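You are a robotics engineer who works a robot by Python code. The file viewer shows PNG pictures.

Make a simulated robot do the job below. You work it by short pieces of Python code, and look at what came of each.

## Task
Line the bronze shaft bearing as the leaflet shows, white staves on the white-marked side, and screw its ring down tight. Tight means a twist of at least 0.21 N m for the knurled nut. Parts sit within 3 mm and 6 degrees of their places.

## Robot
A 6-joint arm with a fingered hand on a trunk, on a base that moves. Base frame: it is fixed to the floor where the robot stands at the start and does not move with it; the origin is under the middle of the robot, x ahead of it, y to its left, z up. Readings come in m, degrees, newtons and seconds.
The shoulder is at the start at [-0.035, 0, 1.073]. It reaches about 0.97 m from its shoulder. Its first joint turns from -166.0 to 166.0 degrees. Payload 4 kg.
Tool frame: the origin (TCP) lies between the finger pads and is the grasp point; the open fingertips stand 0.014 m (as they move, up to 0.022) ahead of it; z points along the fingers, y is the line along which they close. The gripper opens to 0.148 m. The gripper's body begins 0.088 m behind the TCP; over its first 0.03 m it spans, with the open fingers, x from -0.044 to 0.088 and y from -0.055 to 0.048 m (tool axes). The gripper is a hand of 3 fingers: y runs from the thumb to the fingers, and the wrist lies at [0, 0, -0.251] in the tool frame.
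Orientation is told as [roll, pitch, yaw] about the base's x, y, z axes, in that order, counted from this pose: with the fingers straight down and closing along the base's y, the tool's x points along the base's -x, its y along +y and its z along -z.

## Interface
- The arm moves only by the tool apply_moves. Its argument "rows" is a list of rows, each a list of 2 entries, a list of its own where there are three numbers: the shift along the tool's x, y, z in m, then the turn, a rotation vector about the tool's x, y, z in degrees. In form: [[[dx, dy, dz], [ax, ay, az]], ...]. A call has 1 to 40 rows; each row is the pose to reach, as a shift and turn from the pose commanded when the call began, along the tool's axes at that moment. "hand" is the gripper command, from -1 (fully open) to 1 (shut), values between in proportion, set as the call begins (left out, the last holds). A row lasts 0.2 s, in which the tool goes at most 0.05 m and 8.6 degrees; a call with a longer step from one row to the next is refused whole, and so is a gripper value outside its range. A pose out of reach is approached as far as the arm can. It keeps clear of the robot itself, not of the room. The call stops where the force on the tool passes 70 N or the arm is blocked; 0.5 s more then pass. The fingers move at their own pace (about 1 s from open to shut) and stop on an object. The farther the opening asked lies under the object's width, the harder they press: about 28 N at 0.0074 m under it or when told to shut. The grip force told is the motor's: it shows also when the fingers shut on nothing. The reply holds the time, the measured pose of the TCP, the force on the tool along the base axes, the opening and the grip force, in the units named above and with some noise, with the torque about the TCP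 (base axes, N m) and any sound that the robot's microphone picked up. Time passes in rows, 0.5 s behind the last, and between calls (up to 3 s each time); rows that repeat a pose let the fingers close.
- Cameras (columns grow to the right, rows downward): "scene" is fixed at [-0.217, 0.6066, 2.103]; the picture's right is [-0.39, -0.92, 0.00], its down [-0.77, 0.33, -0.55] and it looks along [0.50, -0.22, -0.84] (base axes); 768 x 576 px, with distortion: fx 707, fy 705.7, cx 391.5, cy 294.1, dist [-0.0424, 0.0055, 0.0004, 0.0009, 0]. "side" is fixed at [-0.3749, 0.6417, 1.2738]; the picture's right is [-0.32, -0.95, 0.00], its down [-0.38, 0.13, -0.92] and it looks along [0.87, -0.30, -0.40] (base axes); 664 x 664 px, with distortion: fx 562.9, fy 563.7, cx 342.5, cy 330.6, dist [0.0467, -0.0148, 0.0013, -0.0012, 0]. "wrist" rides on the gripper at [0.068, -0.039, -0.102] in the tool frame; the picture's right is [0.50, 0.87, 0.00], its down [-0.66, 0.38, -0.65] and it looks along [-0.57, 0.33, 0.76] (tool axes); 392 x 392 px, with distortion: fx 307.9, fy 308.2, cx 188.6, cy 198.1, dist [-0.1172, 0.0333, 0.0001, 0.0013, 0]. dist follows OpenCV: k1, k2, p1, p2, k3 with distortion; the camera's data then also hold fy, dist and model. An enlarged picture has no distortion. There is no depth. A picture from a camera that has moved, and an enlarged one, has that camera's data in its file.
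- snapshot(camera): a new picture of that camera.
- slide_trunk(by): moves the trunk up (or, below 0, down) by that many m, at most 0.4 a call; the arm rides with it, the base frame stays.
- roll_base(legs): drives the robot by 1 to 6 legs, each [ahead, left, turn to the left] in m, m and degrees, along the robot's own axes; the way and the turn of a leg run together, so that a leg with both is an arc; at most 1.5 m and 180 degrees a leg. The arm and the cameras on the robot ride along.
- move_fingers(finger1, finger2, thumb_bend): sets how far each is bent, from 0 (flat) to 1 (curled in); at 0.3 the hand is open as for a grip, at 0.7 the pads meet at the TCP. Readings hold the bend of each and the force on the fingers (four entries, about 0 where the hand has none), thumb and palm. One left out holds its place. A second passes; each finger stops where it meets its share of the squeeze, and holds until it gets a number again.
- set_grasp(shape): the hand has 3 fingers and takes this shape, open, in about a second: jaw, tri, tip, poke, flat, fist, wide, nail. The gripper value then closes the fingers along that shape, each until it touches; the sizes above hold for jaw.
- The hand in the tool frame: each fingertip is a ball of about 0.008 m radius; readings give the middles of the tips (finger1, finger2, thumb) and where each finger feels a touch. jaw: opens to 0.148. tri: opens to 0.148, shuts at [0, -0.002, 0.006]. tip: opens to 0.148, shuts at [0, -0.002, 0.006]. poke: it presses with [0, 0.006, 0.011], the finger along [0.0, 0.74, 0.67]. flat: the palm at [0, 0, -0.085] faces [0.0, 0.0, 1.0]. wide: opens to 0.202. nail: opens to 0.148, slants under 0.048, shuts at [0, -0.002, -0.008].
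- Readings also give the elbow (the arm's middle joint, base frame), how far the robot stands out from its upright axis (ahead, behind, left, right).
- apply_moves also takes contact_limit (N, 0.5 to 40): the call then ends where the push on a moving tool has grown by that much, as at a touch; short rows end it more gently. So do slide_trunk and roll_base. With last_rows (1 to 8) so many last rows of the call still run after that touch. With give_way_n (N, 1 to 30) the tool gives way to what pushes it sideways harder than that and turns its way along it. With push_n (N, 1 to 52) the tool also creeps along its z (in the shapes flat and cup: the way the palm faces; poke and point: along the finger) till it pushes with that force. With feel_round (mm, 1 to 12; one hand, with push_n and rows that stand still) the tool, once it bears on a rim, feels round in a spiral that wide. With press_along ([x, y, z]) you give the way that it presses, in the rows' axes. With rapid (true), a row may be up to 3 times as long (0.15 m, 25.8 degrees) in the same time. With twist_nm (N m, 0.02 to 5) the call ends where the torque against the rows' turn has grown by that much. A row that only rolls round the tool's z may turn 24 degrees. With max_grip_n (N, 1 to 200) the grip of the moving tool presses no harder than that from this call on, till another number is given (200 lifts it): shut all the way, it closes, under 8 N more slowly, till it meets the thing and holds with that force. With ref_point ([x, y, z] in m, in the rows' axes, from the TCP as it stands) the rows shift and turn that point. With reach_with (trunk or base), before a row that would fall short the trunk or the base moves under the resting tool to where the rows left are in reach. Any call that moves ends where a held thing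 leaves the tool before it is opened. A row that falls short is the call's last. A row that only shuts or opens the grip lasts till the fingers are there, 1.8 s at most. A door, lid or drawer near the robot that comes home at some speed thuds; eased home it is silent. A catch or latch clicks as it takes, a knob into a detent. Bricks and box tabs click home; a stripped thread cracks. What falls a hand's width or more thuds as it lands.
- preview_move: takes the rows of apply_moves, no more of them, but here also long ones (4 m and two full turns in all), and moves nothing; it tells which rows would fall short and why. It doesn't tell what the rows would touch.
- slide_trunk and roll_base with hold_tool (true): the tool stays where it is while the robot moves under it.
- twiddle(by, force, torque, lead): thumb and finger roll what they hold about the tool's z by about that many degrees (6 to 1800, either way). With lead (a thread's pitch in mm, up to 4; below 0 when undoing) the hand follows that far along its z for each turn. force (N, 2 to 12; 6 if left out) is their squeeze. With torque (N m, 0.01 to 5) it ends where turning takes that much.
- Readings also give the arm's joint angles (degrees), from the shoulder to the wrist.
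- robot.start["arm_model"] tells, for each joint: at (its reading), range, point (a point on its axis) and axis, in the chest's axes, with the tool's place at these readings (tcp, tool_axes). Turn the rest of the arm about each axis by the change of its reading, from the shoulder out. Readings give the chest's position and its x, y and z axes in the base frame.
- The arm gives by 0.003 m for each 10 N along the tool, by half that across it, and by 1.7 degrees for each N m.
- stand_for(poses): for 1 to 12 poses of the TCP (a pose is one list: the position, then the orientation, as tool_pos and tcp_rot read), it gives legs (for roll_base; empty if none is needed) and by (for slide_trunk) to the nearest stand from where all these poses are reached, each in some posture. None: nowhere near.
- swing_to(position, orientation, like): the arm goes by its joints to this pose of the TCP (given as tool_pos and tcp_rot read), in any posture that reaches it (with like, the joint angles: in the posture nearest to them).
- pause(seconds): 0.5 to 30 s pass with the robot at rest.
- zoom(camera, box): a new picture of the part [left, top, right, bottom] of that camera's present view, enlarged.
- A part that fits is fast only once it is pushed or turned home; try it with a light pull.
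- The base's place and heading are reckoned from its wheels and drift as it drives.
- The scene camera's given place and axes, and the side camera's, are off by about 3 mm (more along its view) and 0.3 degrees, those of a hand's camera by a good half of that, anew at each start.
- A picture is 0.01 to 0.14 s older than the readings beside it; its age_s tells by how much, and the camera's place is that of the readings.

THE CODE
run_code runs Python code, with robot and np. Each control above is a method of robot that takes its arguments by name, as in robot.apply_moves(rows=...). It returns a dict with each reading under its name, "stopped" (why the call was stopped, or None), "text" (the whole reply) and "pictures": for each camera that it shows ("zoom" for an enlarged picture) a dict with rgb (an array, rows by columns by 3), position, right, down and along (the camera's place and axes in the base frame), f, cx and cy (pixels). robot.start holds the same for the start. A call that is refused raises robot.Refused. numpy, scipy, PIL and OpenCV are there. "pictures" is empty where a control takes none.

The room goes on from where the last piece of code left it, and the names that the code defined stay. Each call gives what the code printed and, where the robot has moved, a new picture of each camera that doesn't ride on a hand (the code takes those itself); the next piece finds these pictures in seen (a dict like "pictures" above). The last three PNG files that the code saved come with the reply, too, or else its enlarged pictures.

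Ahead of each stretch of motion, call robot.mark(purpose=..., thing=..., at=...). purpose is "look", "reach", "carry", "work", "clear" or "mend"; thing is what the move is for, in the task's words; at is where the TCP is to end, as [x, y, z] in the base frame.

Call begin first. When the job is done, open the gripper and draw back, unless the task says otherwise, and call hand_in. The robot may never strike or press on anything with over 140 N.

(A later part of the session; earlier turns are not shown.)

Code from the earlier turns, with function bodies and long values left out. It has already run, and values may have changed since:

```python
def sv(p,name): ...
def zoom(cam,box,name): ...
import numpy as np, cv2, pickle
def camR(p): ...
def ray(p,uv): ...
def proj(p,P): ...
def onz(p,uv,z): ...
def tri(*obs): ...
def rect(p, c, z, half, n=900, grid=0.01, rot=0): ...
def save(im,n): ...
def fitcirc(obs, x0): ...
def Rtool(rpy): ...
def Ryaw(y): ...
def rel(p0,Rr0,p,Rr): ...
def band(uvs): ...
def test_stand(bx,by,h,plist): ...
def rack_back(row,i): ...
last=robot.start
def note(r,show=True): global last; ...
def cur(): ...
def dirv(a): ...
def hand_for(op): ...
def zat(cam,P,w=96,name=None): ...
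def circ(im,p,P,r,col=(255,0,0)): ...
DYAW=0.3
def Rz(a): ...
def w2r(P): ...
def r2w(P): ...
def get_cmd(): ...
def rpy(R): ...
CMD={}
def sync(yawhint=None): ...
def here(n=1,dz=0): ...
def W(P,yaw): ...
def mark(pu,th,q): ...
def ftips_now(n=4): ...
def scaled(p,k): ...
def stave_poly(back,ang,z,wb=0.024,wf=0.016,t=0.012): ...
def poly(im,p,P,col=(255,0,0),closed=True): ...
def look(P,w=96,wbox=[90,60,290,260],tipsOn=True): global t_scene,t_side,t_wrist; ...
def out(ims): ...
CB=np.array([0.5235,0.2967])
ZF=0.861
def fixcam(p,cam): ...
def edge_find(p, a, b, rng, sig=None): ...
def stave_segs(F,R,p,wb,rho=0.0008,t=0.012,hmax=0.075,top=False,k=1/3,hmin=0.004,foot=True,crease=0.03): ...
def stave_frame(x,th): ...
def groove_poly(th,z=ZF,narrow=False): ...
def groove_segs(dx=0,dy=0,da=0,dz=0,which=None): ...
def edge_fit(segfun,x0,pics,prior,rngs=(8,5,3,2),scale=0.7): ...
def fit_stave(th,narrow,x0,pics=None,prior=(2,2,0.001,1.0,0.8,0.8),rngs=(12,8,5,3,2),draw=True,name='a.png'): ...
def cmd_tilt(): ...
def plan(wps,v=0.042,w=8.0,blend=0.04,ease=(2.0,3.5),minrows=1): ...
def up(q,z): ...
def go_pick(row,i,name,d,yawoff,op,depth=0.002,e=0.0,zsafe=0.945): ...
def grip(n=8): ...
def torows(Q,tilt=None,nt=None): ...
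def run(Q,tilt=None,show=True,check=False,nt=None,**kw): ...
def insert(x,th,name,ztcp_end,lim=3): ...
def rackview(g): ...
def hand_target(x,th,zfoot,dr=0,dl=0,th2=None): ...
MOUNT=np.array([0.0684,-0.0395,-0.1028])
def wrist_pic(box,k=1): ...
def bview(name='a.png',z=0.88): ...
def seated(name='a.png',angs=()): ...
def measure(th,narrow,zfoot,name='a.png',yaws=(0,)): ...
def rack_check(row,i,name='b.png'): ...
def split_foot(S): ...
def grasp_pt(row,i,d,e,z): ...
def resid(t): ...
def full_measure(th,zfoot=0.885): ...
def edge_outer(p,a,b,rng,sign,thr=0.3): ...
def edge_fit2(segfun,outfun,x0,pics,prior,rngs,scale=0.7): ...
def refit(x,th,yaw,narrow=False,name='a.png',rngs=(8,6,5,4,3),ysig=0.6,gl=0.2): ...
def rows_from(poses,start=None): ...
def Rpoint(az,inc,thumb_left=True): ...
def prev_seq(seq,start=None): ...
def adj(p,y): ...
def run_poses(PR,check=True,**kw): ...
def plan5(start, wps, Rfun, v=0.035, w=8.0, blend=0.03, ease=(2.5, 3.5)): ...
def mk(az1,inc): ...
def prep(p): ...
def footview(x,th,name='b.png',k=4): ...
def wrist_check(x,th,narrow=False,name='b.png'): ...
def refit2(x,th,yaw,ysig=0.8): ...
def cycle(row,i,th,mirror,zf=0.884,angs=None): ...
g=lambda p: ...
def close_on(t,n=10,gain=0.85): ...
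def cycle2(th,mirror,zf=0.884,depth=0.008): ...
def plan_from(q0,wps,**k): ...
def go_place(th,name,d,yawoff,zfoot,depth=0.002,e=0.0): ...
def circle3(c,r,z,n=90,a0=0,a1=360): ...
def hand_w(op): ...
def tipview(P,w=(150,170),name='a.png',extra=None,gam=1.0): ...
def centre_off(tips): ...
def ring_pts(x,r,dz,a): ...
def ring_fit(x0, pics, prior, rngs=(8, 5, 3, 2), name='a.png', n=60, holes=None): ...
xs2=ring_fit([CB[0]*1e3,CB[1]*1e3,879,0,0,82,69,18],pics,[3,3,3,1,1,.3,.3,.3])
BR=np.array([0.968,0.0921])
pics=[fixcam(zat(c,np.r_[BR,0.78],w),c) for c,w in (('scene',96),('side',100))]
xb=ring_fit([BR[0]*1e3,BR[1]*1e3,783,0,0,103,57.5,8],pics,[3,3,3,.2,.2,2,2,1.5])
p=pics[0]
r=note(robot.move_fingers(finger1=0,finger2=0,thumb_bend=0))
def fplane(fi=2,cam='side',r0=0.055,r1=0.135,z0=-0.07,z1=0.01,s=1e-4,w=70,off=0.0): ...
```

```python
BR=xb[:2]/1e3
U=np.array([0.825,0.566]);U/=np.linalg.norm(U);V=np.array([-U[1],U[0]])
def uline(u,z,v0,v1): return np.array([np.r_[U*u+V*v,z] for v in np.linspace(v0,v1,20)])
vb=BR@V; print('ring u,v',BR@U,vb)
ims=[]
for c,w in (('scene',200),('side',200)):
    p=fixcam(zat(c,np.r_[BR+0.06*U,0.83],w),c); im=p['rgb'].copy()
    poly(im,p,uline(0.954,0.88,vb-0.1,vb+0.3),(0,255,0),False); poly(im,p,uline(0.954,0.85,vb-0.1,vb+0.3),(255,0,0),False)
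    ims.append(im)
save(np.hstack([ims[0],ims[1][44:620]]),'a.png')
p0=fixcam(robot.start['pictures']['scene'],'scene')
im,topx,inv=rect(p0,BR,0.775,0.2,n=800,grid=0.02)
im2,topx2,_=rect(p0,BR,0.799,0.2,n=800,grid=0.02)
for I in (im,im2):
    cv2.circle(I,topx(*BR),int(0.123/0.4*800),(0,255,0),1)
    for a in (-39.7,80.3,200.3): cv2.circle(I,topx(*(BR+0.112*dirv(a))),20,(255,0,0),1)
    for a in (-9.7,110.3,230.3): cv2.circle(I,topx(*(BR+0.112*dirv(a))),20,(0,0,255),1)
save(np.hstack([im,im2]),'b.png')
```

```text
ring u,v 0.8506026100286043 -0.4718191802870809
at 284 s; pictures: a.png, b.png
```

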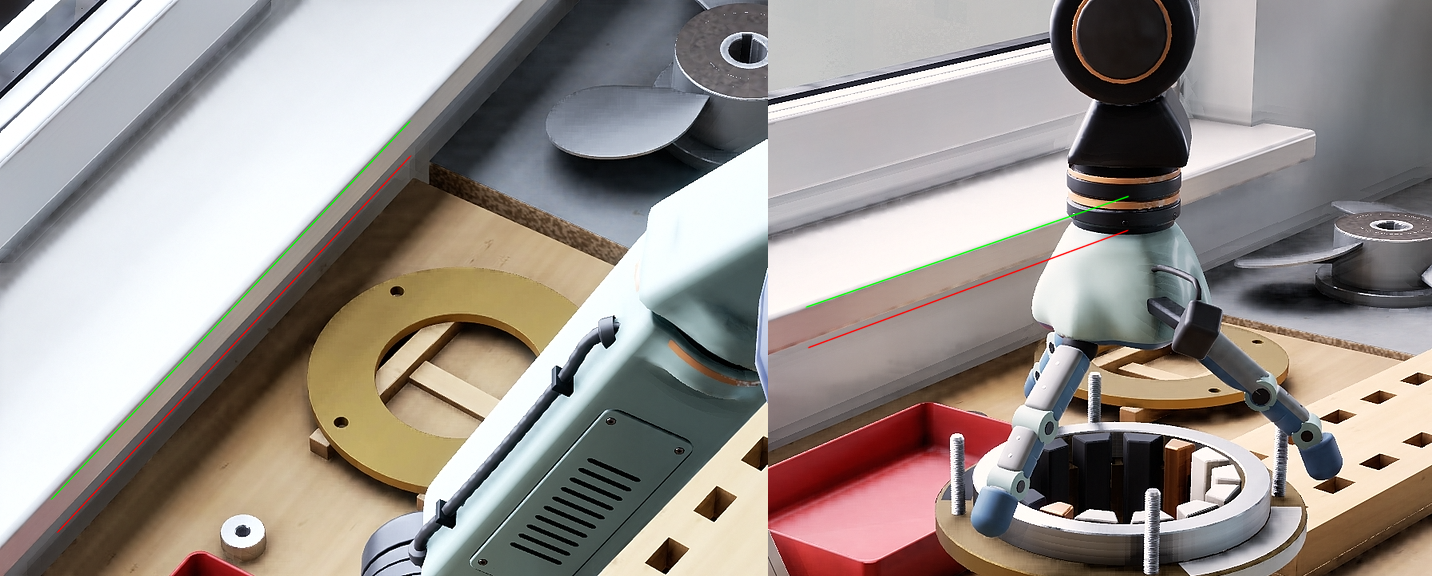

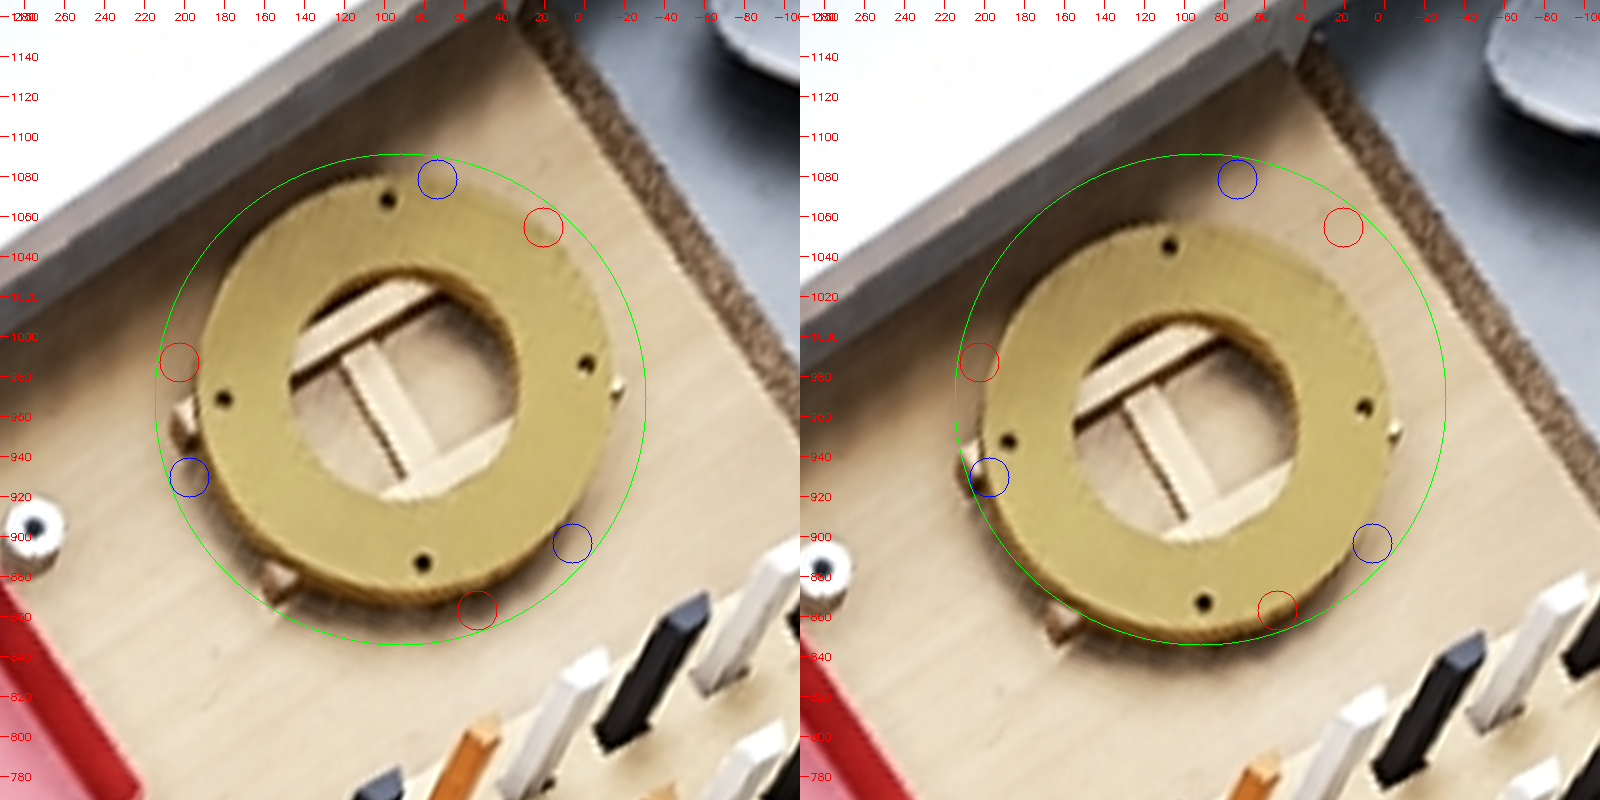

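```python
def wring(x0,prior,name='a.png',rngs=(12,8,5,3,2),n=72):
    p=wrist_pic([0,0,392,392],2); A=np.arange(n)*360/n
    def S3(x): return np.vstack([np.stack([ring_pts(x,r/1e3,0,A+0.15*360/n),ring_pts(x,r/1e3,0,A+0.85*360/n)],1) for r in (x[5],x[6])])
    S=proj(p,S3(x0)); dep=(S3(x0)-p['position'])@np.array(p['along']); ok=(S.min((1,2))>15)&(S.max((1,2))<769)&(dep.min(1)>0.02)
    sf=lambda x,k:proj(p,S3(x)[ok])
    x,M,inf=edge_fit(sf,x0,[p],prior,rngs=rngs); im=p['rgb'].copy()
    for a,b in sf(x,0):
        m=(a+b)/2;a=m+(a-m)*.5;b=m+(b-m)*.5
        cv2.line(im,tuple(np.round(a*16).astype(int)),tuple(np.round(b*16).astype(int)),(0,255,0),1,cv2.LINE_AA,4)
    save(im,name); t=(Rz(DYAW)@CMD['R']).T@(x[:3]/1e3-r2w(CMD['p']))*1e3
    print('wrist ring',np.round(x,2),inf,'centre in tool mm',np.round(t,2)); return x,t
xw,tw=wring(np.r_[xs2[:3],0,0,82,69,18],[3,3,3,.01,.01,.01,.01,.01],rngs=(24,16,8,5,3))
print('fixed cams in tool',(Rz(DYAW)@CMD['R']).T@(xs2[:3]/1e3-r2w(CMD['p']))*1e3)
print(MOUNT)
```

```text
wrist ring [520.68 297.52 877.6    0.     0.    82.    69.    18.  ] (99, 0.57) centre in tool mm [ 2.17 -1.2  -3.37]
fixed cams in tool [-0.1758 -0.8926 -5.0464]
[ 0.0684 -0.0395 -0.1028]
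at 284 s; pictures: a.png
```

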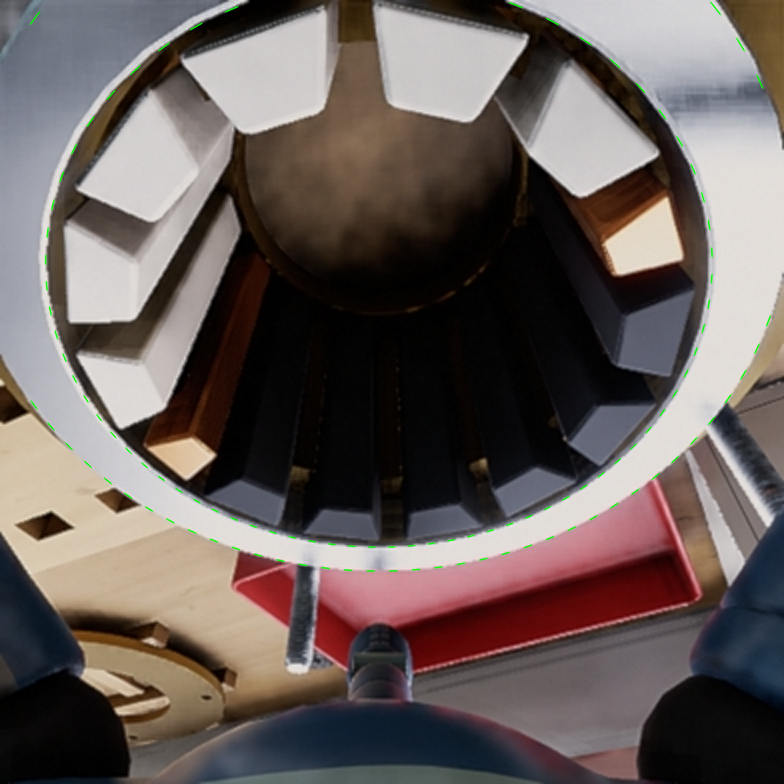

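```python
YB=-39.7
q0=here()[0]; qe=W(np.r_[BR+[0.002,0.0],0.787],YB)
w1=up(q0,0.935); w2=W(np.r_[CB+(BR-CB)*0.5,0.935],YB+5); w3=W(np.r_[BR-0.03*U,0.86],YB)
Q=plan([w1,w2,w3,qe],blend=[0.022,0.1,0.04],ease=(2.8,4))
print(np.round(Q,3))
mark('reach','bronze ring',W(np.r_[BR,0.767],YB))
r=run(Q,check=True); print(r['fingertips'],r['bend'])
xw,tw=wring(np.r_[BR*1e3,783,0,0,103,57.8,8],[4,4,3,.01,.01,.01,.5,.01],rngs=(24,16,8,5,3),name='b.png')
print(tipview(np.r_[BR,0.79],w=(130,140)))
```

```text
[[  0.527   0.29    0.876 -26.   ]
 [  0.527   0.29    0.892 -26.   ]
 [  0.529   0.289   0.926 -26.098]
 [  0.564   0.273   0.935 -27.492]
 [  0.601   0.255   0.935 -29.007]
 [  0.638   0.238   0.935 -30.522]
 [  0.676   0.22    0.934 -32.023]
 [  0.713   0.202   0.932 -33.417]
 [  0.749   0.183   0.926 -34.677]
 [  0.785   0.163   0.918 -35.795]
 [  0.819   0.143   0.908 -36.769]
 [  0.853   0.123   0.895 -37.629]
 [  0.886   0.102   0.882 -38.48 ]
 [  0.92    0.082   0.869 -39.327]
 [  0.949   0.072   0.843 -39.918]
 [  0.963   0.076   0.814 -40.   ]
 [  0.969   0.08    0.796 -40.   ]
 [  0.972   0.082   0.788 -40.   ]
 [  0.973   0.082   0.787 -40.   ]]
t 288.4 stop: None pos [0.9732, 0.0834, 0.786] rot [0.1, 0.1, -40.0] F [-0.8, -0.5, 0.5] T [0.02, 0.0, -0.01] open 0.1796 grip 0.0
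   > joints allow a turn about the tool's z of: [210.0, -130.0]
[[0.0983, 0.057, -0.014], [-0.0977, 0.0558, -0.0142], [0.0004, -0.112, -0.0145]] [0.0, 0.0, 0.01]
wrist ring [966.96  93.61 782.27  -0.01   0.   103.    57.55   8.  ] (101, 0.22) centre in tool mm [ 3.52 -1.02  4.73]
[[0.9311 0.1988 0.801 ]
 [1.0811 0.0727 0.8012]
 [0.8985 0.0062 0.8015]]
at 288 s; pictures: scene, side, b.png, a.png
```

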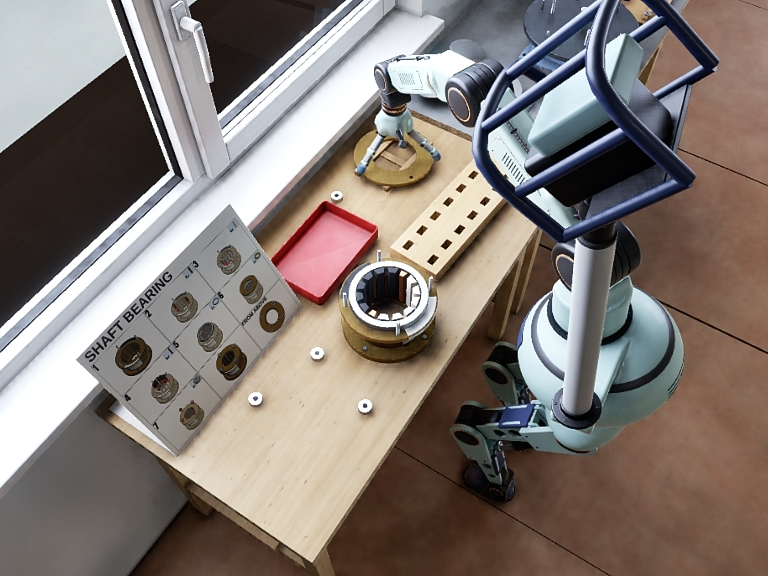

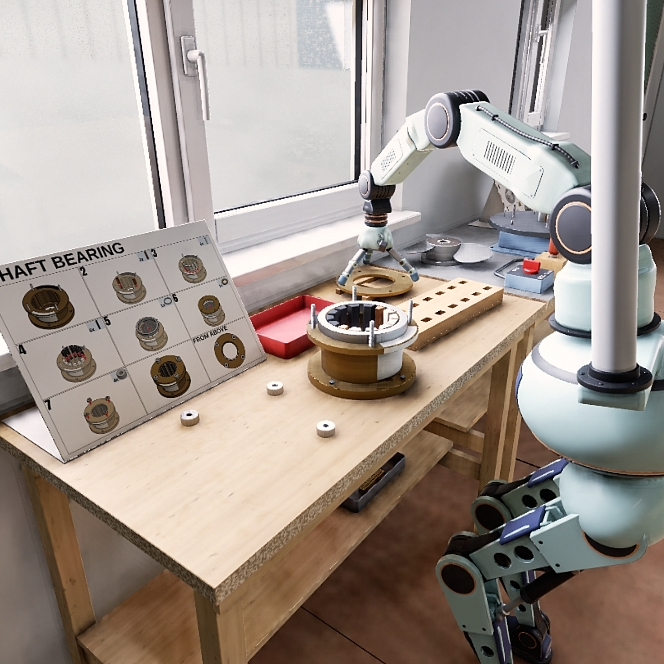

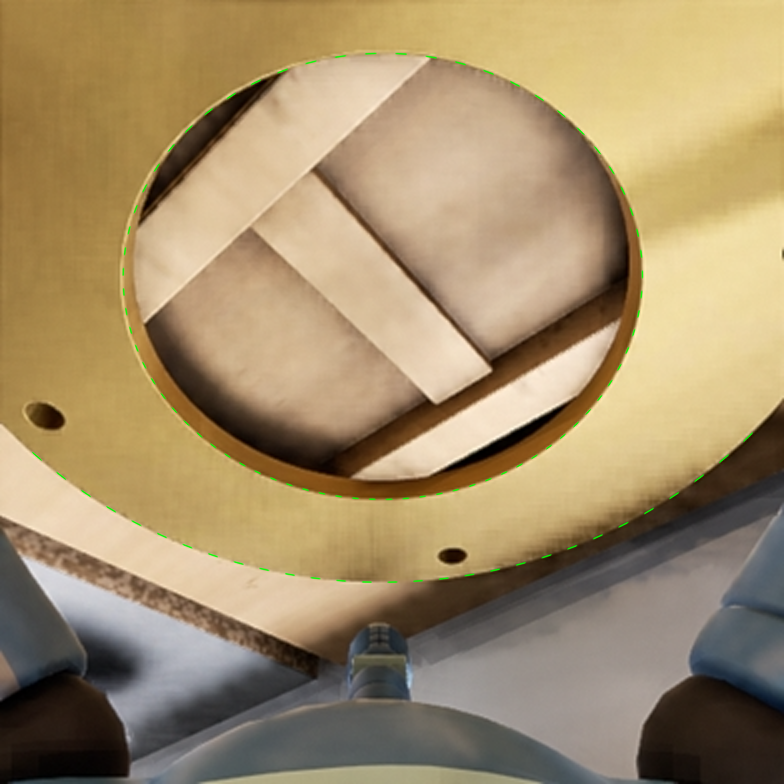

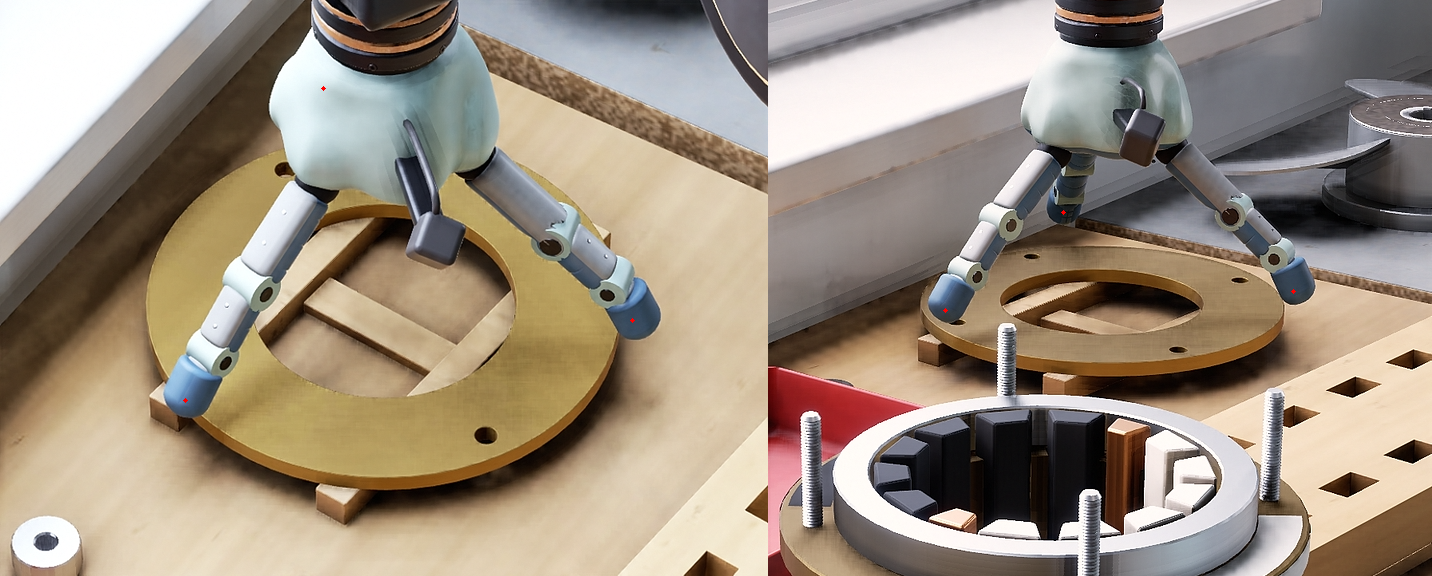

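```python
def stud_fit(name='a.png',zb=0.866):
    pics=[fixcam(zat(c,np.r_[CB,0.88],w),c) for c,w in (('scene',110),('side',112))]
    def sf(x,k):
        p=pics[k];S=[]
        for j in range(4):
            c=x[:2]/1e3+x[2]/1e3*dirv(x[3]+90*j); v=np.array(p['position'])[:2]-c; v/=np.linalg.norm(v); s=np.array([-v[1],v[0]]); rs=x[4]/1e3
            z0=zb if j else 0.884
            zs=np.linspace(z0,x[5]/1e3-0.003,5)
            for sg in (-1,1):
                for a,b in zip(zs[:-1],zs[1:]): S.append([np.r_[c+sg*rs*s,a],np.r_[c+sg*rs*s,b]])
            rt=rs-0.001
            S.append([np.r_[c-rt*0.95*v-0.3*rt*s,x[5]/1e3],np.r_[c-rt*0.95*v+0.3*rt*s,x[5]/1e3]])
            if j: S.append([np.r_[c+rs*0.93*v-0.35*rs*s,ZF],np.r_[c+rs*0.93*v+0.35*rs*s,ZF]])
        return proj(p,np.array(S))
    x,M,inf=edge_fit(sf,[CB[0]*1e3,CB[1]*1e3,90.5,-10.7,3.9,906],pics,[2,2,1,1,.5,2],rngs=(6,4,3,2));ims=[]
    for k,p in enumerate(pics):
        im=p['rgb'].copy()
        for a,b in sf(x,k):
            m=(a+b)/2;a=m+(a-m)*.6;b=m+(b-m)*.6
            cv2.line(im,tuple(np.round(a*16).astype(int)),tuple(np.round(b*16).astype(int)),(255,0,0),1,cv2.LINE_AA,4)
        ims.append(im if im.shape[0]==576 else im[44:620])
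    save(np.hstack(ims),name); print('studs',np.round(x,2),inf); return x,pics
xst,pics=stud_fit()
xfl=ring_fit([CB[0]*1e3,CB[1]*1e3,879,0,0,82,69,18],pics,[3,3,3,.01,.01,.3,.3,.3],name=None)
xfl=ring_fit([CB[0]*1e3,CB[1]*1e3,861,0,0,103,102.99,10],pics,[3,3,1,.01,.01,1,1,2],name='c.png',rngs=(5,3,2))
def holes_fit(xr,pics,a0,name='b.png',rh=4.7,R=90.5,which=None,rngs=(8,5,3,2)):
    A=np.arange(12)*30.
    def cen(y,j): return ring_pts(np.r_[xr[0]+y[3],xr[1]+y[4],xr[2:5]],y[1]/1e3,0,np.array([y[0]+90*j]))[0]
    def sf(y,k):
        S=[]
        for j in (range(4) if which is None else which[k]):
            c=np.r_[cen(y,j)*1e3,xr[3:5]]; S.append(np.stack([ring_pts(c,y[2]/1e3,0,A-12),ring_pts(c,y[2]/1e3,0,A+12)],1))
        return proj(pics[k],np.vstack(S))
    y,M,inf=edge_fit(sf,[a0,R,rh,0,0],pics,[2,1,1,.5,.5],rngs=rngs); rows=[]
    for k,p in enumerate(pics):
        q=scaled({a:b for a,b in p.items() if a!='_g'},3); im=q['rgb'].copy(); row=[]
        for j in range(4):
            c=np.r_[cen(y,j)*1e3,xr[3:5]]; poly(im,q,ring_pts(c,y[2]/1e3,0,np.arange(24)*15.),(0,255,0))
            u,v=proj(q,c[:3]/1e3).astype(int); big=cv2.copyMakeBorder(im,120,120,120,120,0); u=int(np.clip(u,0,im.shape[1]));v=int(np.clip(v,0,im.shape[0])); row.append(big[v:v+240,u:u+240])
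        rows.append(np.hstack(row))
    save(np.vstack(rows),name); print('holes ang,R,r,dx,dy',np.round(y,2),inf); return y
pw=wrist_pic([0,0,392,392],2)
yh=holes_fit(xw,[pw],5.3,which=[(0,3)],rngs=(10,6,4,3))
```

```text
studs [523.77 296.57  90.67 -10.61   3.8  906.95] (71, 0.3)
ring [522.92 296.61 879.33   0.     0.    81.98  68.9   17.96] (292, 0.38)
ring [522.99 296.63 860.41   0.01   0.   103.49 103.49  10.12] (226, 0.39)
holes ang,R,r,dx,dy [ 5.66 90.21  4.69  0.01 -0.26] (24, 0.26)
at 288 s; pictures: a.png, c.png, b.png
```

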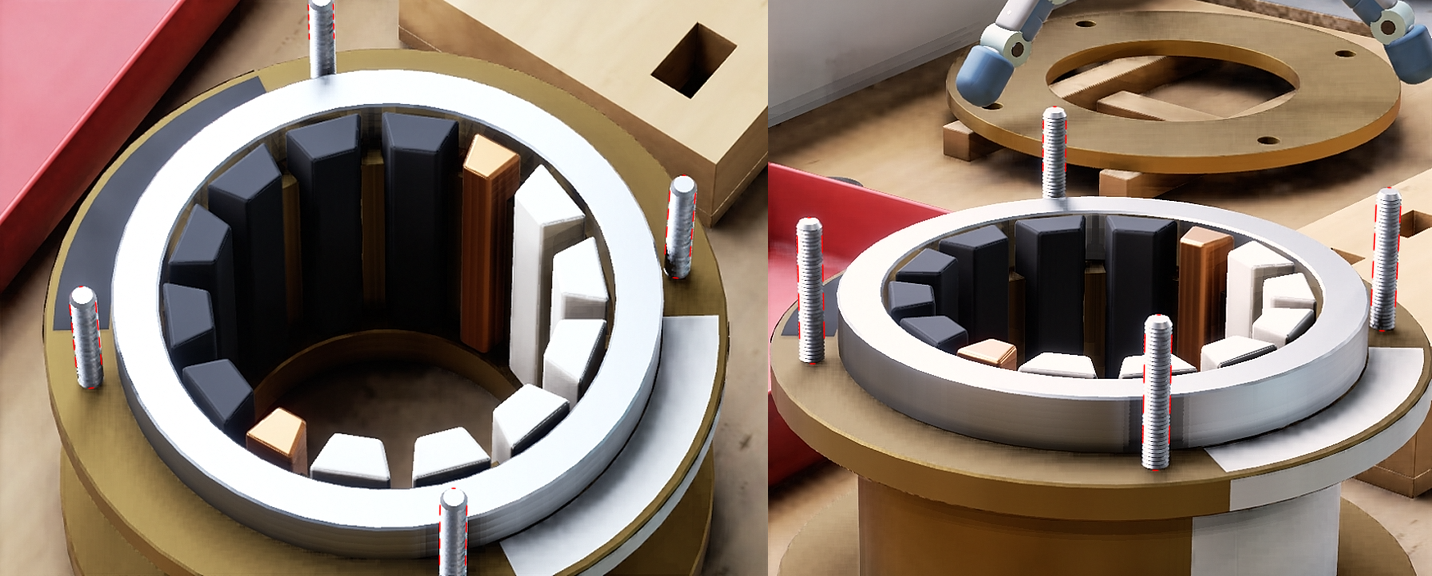

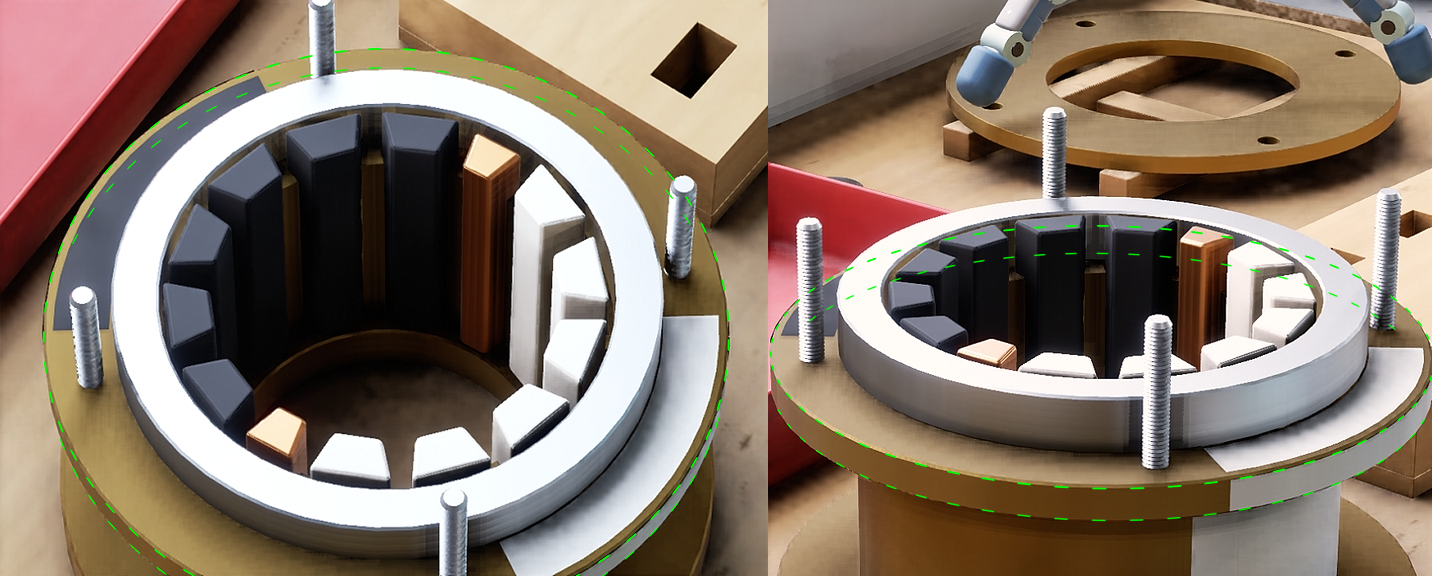

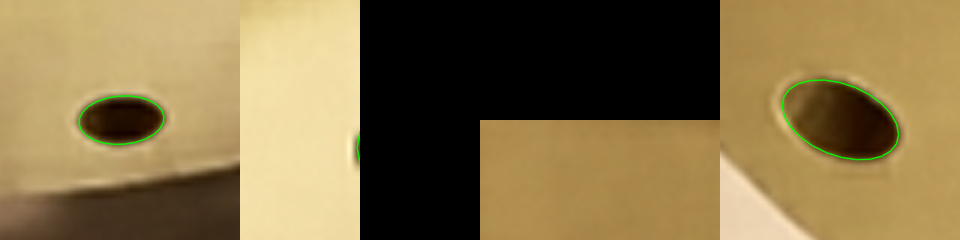

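```python
q0=here()[0]; d=np.r_[CMD['R']@np.array([0.0033,-0.0013,0]),0]
zs=[0.002,0.006,0.010,0.0135,0.016,0.018,0.0195,0.021,0.0225,0.024,0.0255]
Q=np.array([q0+d*min(1,(i+1)/2)-[0,0,z,0] for i,z in enumerate(zs)])
r=run(Q,contact_limit=15); print(q0[2]-CMD['p'][2],r['fingertips'],r['finger forces'],r['bend'])
xw,tw=wring(np.r_[xw[:3],0,0,103,57.6,8],[4,4,3,.01,.01,.01,.1,.01],rngs=(24,16,8,5,3),name='b.png')
print(tipview(np.r_[BR,0.785],w=(120,125)))
```

```text
t 291.1 stop: None pos [0.9695, 0.0831, 0.7657] rot [0.3, -0.3, -39.9] F [0.5, -0.1, 6.4] T [-0.03, -0.23, 0.09] open 0.1801 grip 3.8
   > touch: [[0.0889, 0.0524, -0.0179], [-0.0921, 0.0529, -0.0154], [-0.0011, -0.1036, -0.0178]]
   > joints allow a turn about the tool's z of: [210.0, -130.0]
0.025499999999999967 [[0.0987, 0.0566, -0.0156], [-0.1002, 0.0561, -0.0155], [-0.0002, -0.1123, -0.0146]] [1.8, 3.9, 0.1, 0.1, 1.8, 0.0] [0.0, 0.0, 0.0]
wrist ring [967.29  93.39 777.75  -0.     0.01 103.    57.78   8.  ] (96, 0.6) centre in tool mm [ -0.18   0.32 -16.25]
[[0.9272 0.1998 0.7771]
 [1.0799 0.0724 0.777 ]
 [0.8954 0.0067 0.7761]]
at 291 s; pictures: scene, side, b.png, a.png
```

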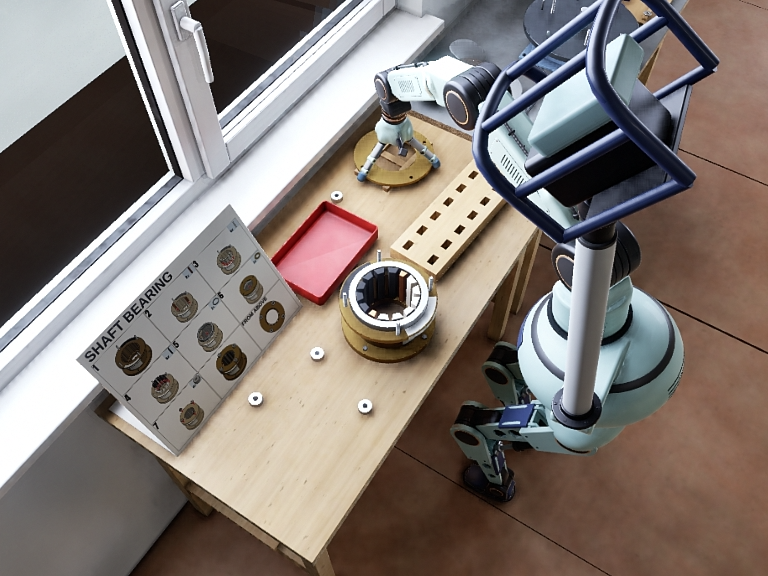

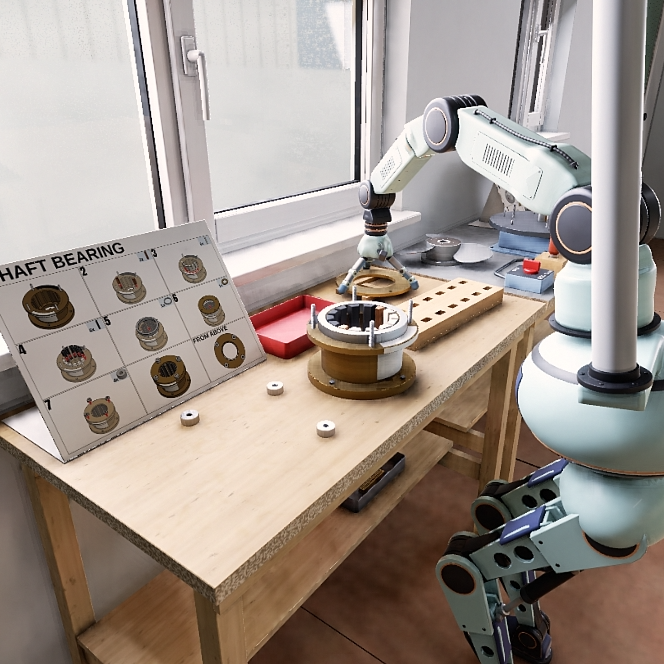

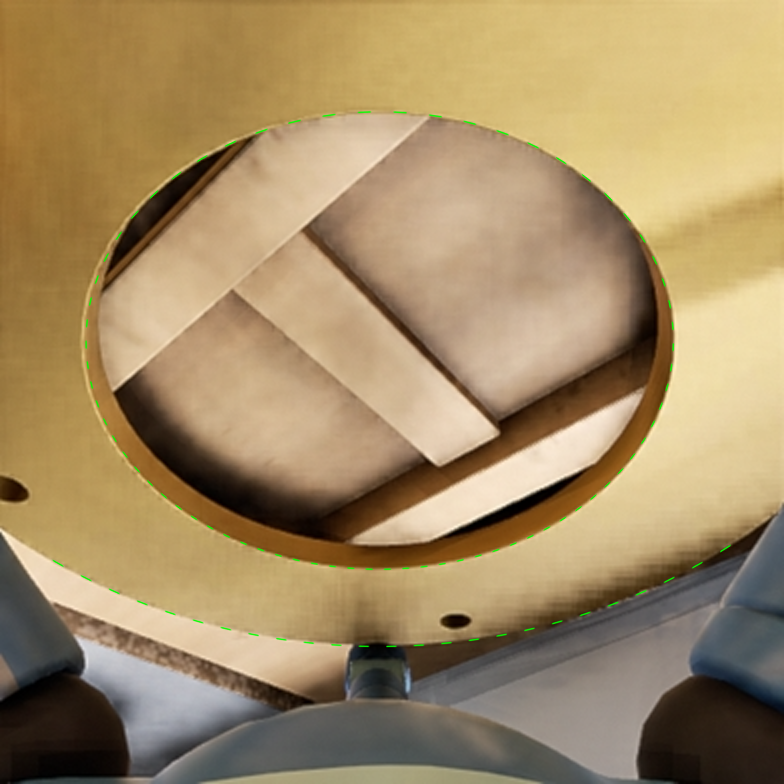

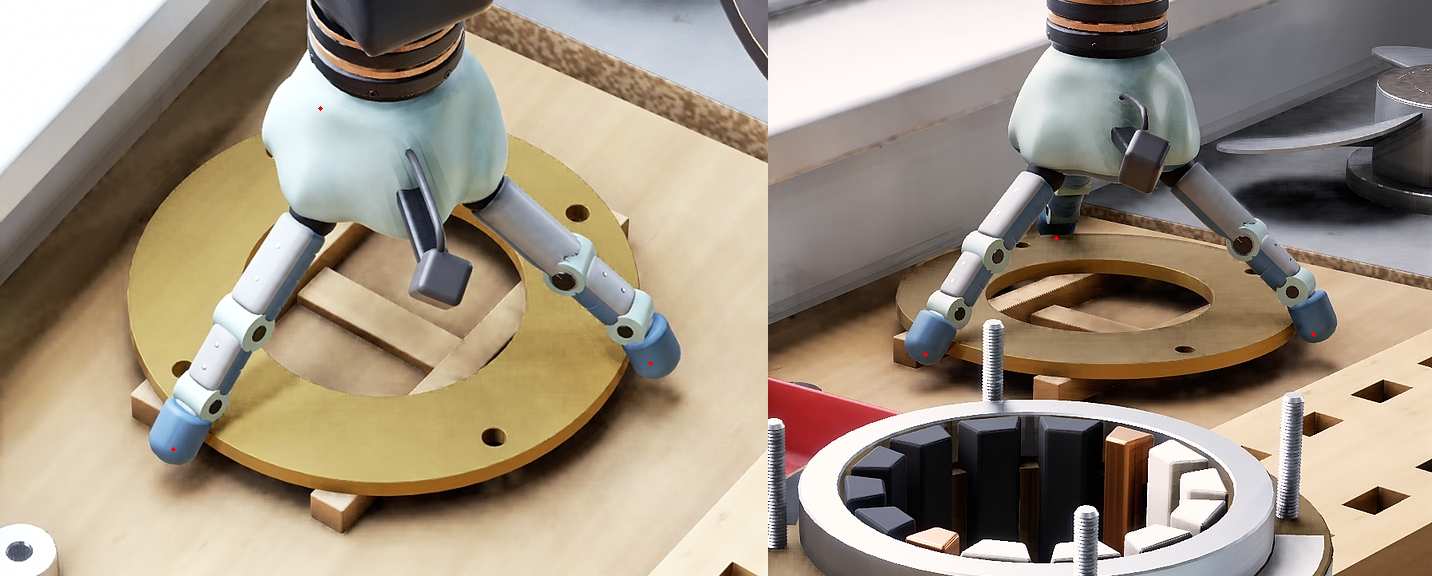

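```python
q0=here()[0]
Q=np.array([q0-[0,0,z,0] for z in (0.002,0.004,0.006,0.008,0.009)])
mark('work','bronze ring',Q[-1])
r=run(Q,contact_limit=14); print(q0[2]-CMD['p'][2],r['fingertips'],r['finger forces'],r['bend'])
xw,tw=wring(np.r_[xw[:2],xw[2]-4,0,0,103,57.6,8],[4,4,5,.01,.01,.01,.1,.01],rngs=(24,16,8,5,3),name='b.png')
print(tipview(np.r_[BR,0.785],w=(120,125)))
```

```text
t 293.0 stop: stopped in row 5: the force on the tool changed by as much as was asked; the commanded pose now lies on the row's line, as far along as the tool got pos [0.9695, 0.0831, 0.7629] rot [0.9, -0.2, -40.3] F [-3.9, -4.1, 7.4] T [0.18, -0.27, -0.17] open 0.18 grip 11.4
   > touch: [[0.0888, 0.0532, -0.0176], [-0.0908, 0.0542, -0.0175], [-0.0008, -0.1026, -0.0203]]
   > joints allow a turn about the tool's z of: [210.0, -130.0]
   > stopped in row 5: the force on the tool changed by as much as was asked; the commanded pose now lies on the row's line, as far along as the tool got
0.0012619234711749305 [[0.0986, 0.0573, -0.0148], [-0.0984, 0.0588, -0.0161], [-0.0002, -0.1097, -0.0145]] [6.2, 7.9, 0.0, 0.1, 8.8, 0.0] [0.0, 0.0, 0.0]
wrist ring [966.56  94.13 770.81  -0.     0.   103.    57.56   8.  ] (64, 0.57) centre in tool mm [  0.76   0.2  -10.58]
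[[0.9278 0.2006 0.7751]
 [1.0803 0.0759 0.7763]
 [0.8971 0.009  0.7747]]
at 293 s; pictures: scene, side, b.png, a.png
```

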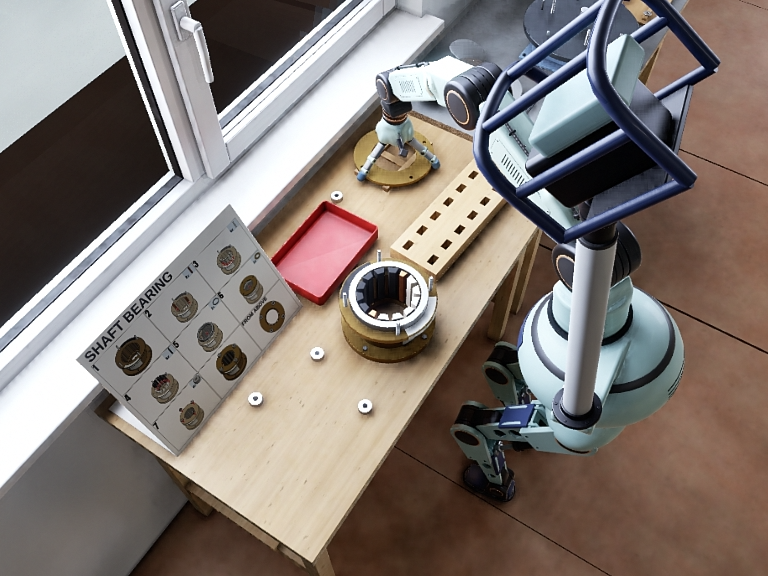

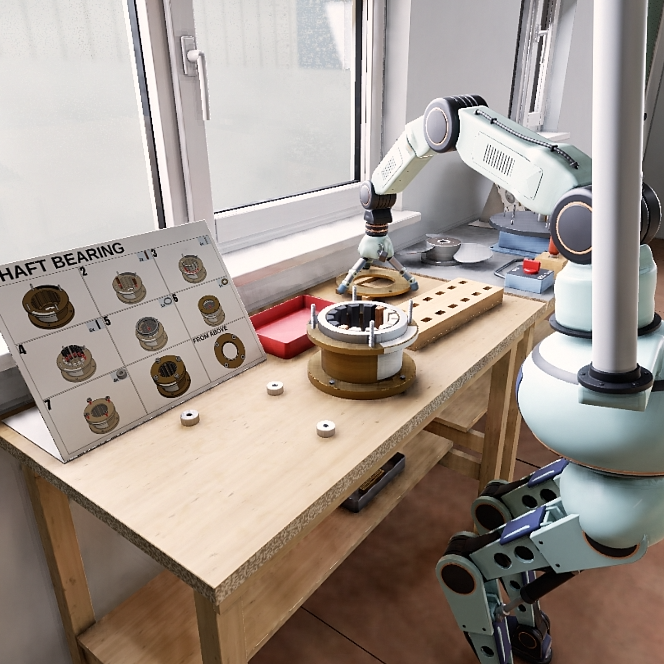

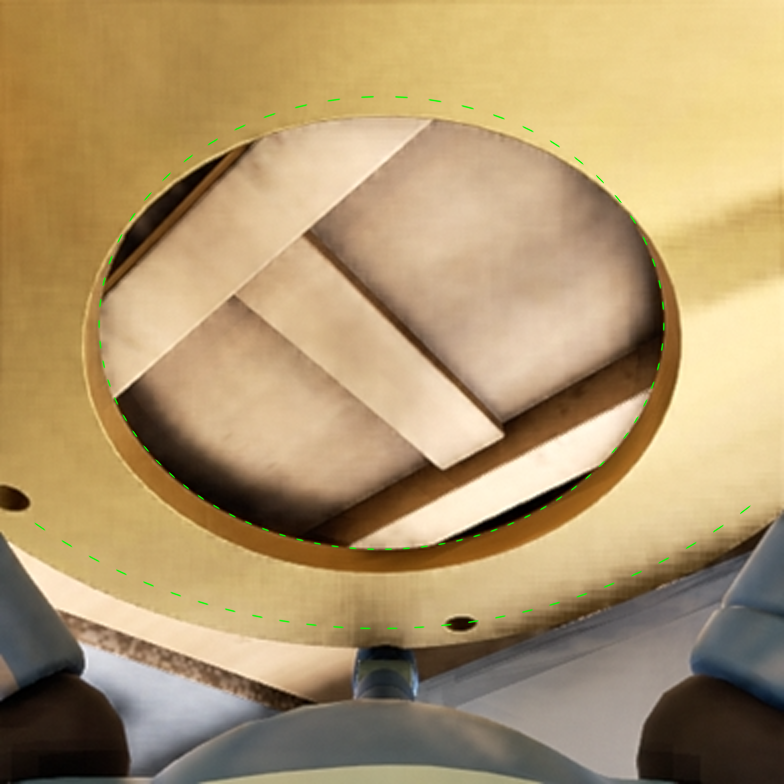

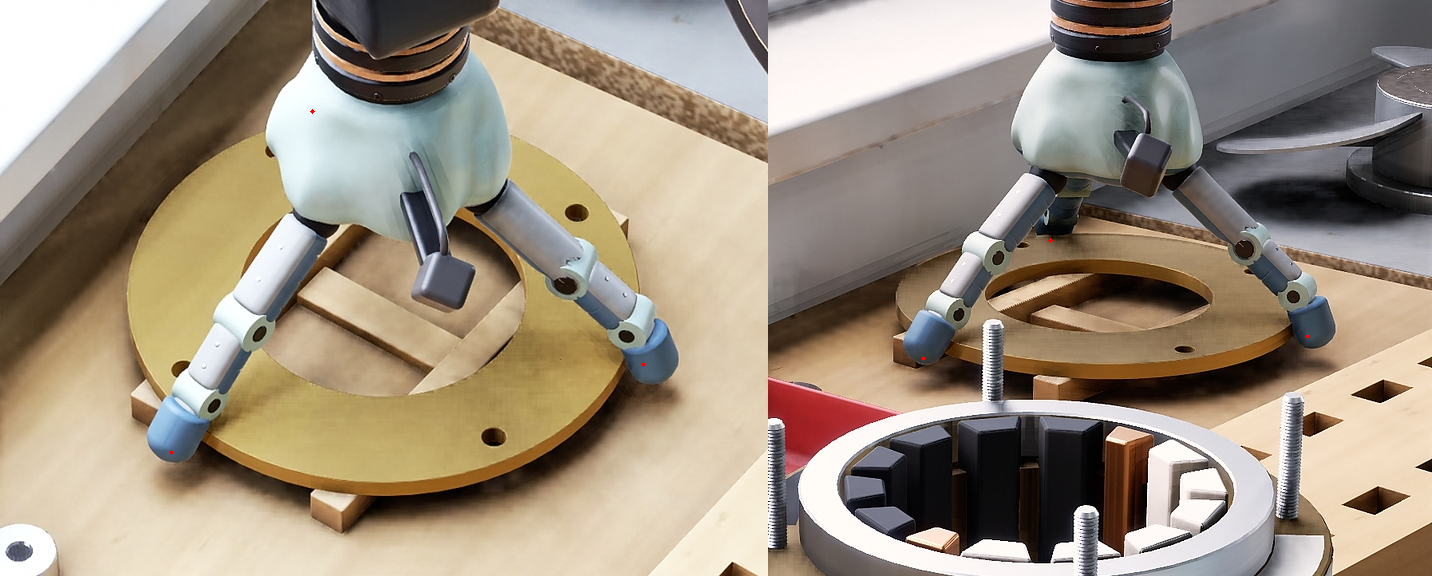

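```python
r=run(here(2),hand=1); print(r['fingertips'],r['finger forces'],r['bend'],r['shape'],centre_off(r['fingertips']))
xw,tw=wring(np.r_[xw[:2],r2w(CMD['p'])[2]*1e3+18,0,0,103,57.6,8],[4,4,2,.01,.01,.01,.1,.01],rngs=(12,8,5,3),name='b.png')
print(tipview(np.r_[BR,0.785],w=(120,125)))
```

```text
t 293.6 stop: None pos [0.9693, 0.0828, 0.7633] rot [0.8, -0.2, -40.4] F [-0.3, -1.8, 7.2] T [0.3, -0.22, -0.21] open 0.202 grip 5.3
   > touch: [[0.0889, 0.053, -0.0173], [-0.0916, 0.054, -0.0164], [-0.001, -0.1024, -0.0191]]
   > joints allow a turn about the tool's z of: [210.0, -130.0]
[[0.0975, 0.0582, -0.0139], [-0.0982, 0.0586, -0.0143], [-0.0002, -0.1097, -0.0145]] [6.9, 8.3, 0.1, 0.1, 11.4, 0.0] [0.0, 0.0, 0.0] wide [ 0.1125 -0.0005  0.0028]
wrist ring [967.2   94.17 777.29  -0.     0.01 103.    57.65   8.  ] (96, 0.94) centre in tool mm [  0.29   0.63 -17.06]
[[0.9292 0.2006 0.7741]
 [1.08   0.0758 0.7745]
 [0.8971 0.009  0.7747]]
at 294 s; pictures: scene, side, b.png, a.png
```

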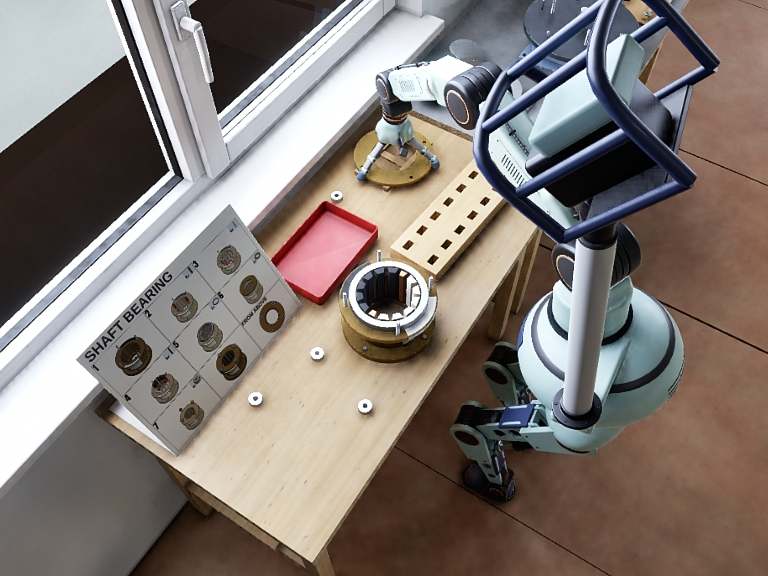

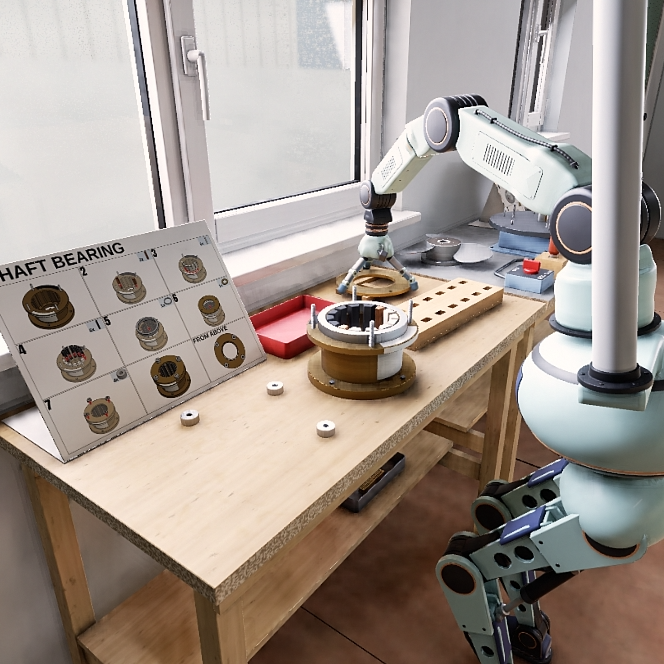

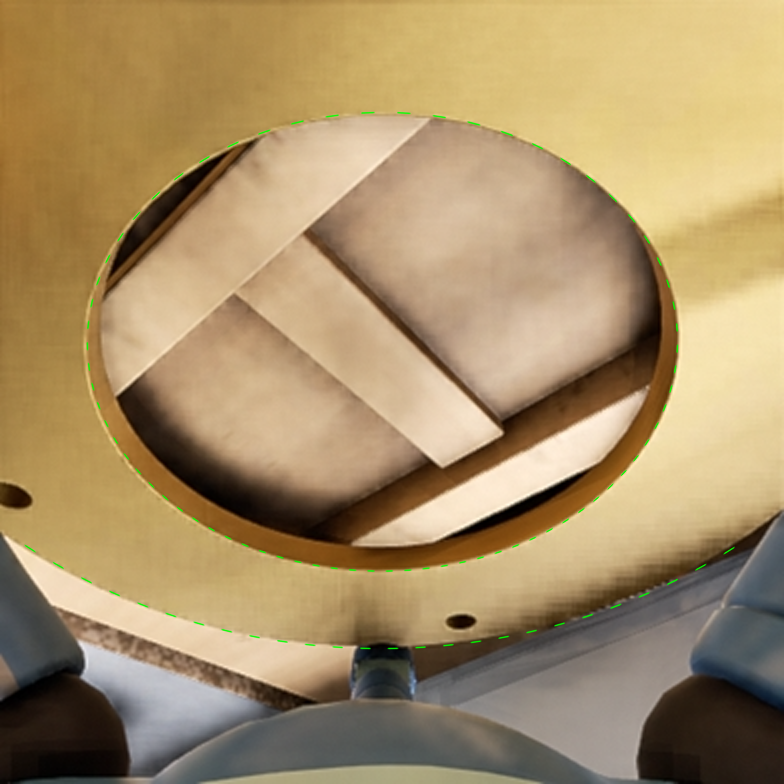

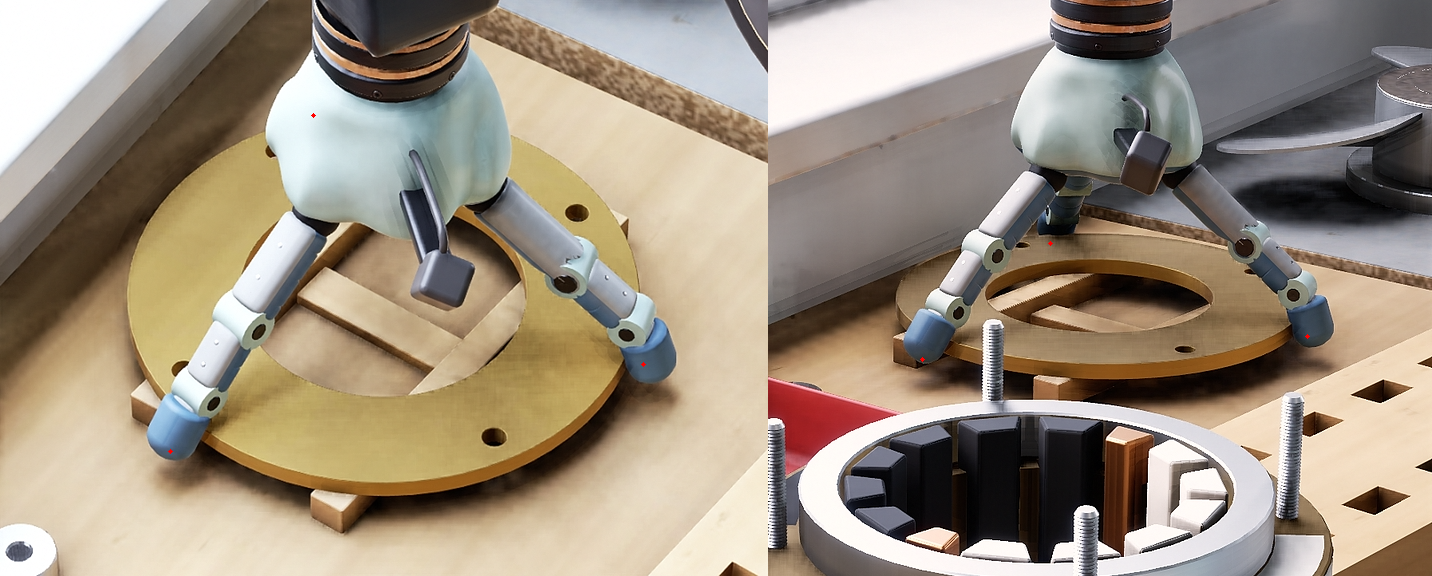

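```python
r=note(robot.pause(seconds=1.0)); print(r['fingertips'],r['finger forces'],r['bend'],r['shape'])
xw,tw=wring(np.r_[xw[:3],0,0,103,57.6,8],[4,4,2,1,1,.01,.1,.01],rngs=(12,8,5,3),name='b.png')
```

```text
t 294.6 stop: None pos [0.9696, 0.0826, 0.7633] rot [0.8, -0.3, -40.4] F [0.8, -2.3, 7.7] T [0.29, -0.31, -0.23] open 0.202 grip 4.4
   > mean force: [0.1, -2.94, 7.65]
   > touch: [[0.0895, 0.0524, -0.0181], [-0.091, 0.0542, -0.0171], [-0.0004, -0.1016, -0.0194]]
[[0.0975, 0.0582, -0.0139], [-0.0982, 0.0586, -0.0143], [-0.0002, -0.1097, -0.0145]] [7.1, 9.3, 0.0, 0.0, 11.9, 0.1] [0.0, 0.0, 0.0] wide
wrist ring [967.05  94.64 777.58  -0.42   0.72 103.    57.58   8.  ] (99, 0.2) centre in tool mm [  0.71   0.89 -17.34]
at 295 s; pictures: scene, side, b.png
```

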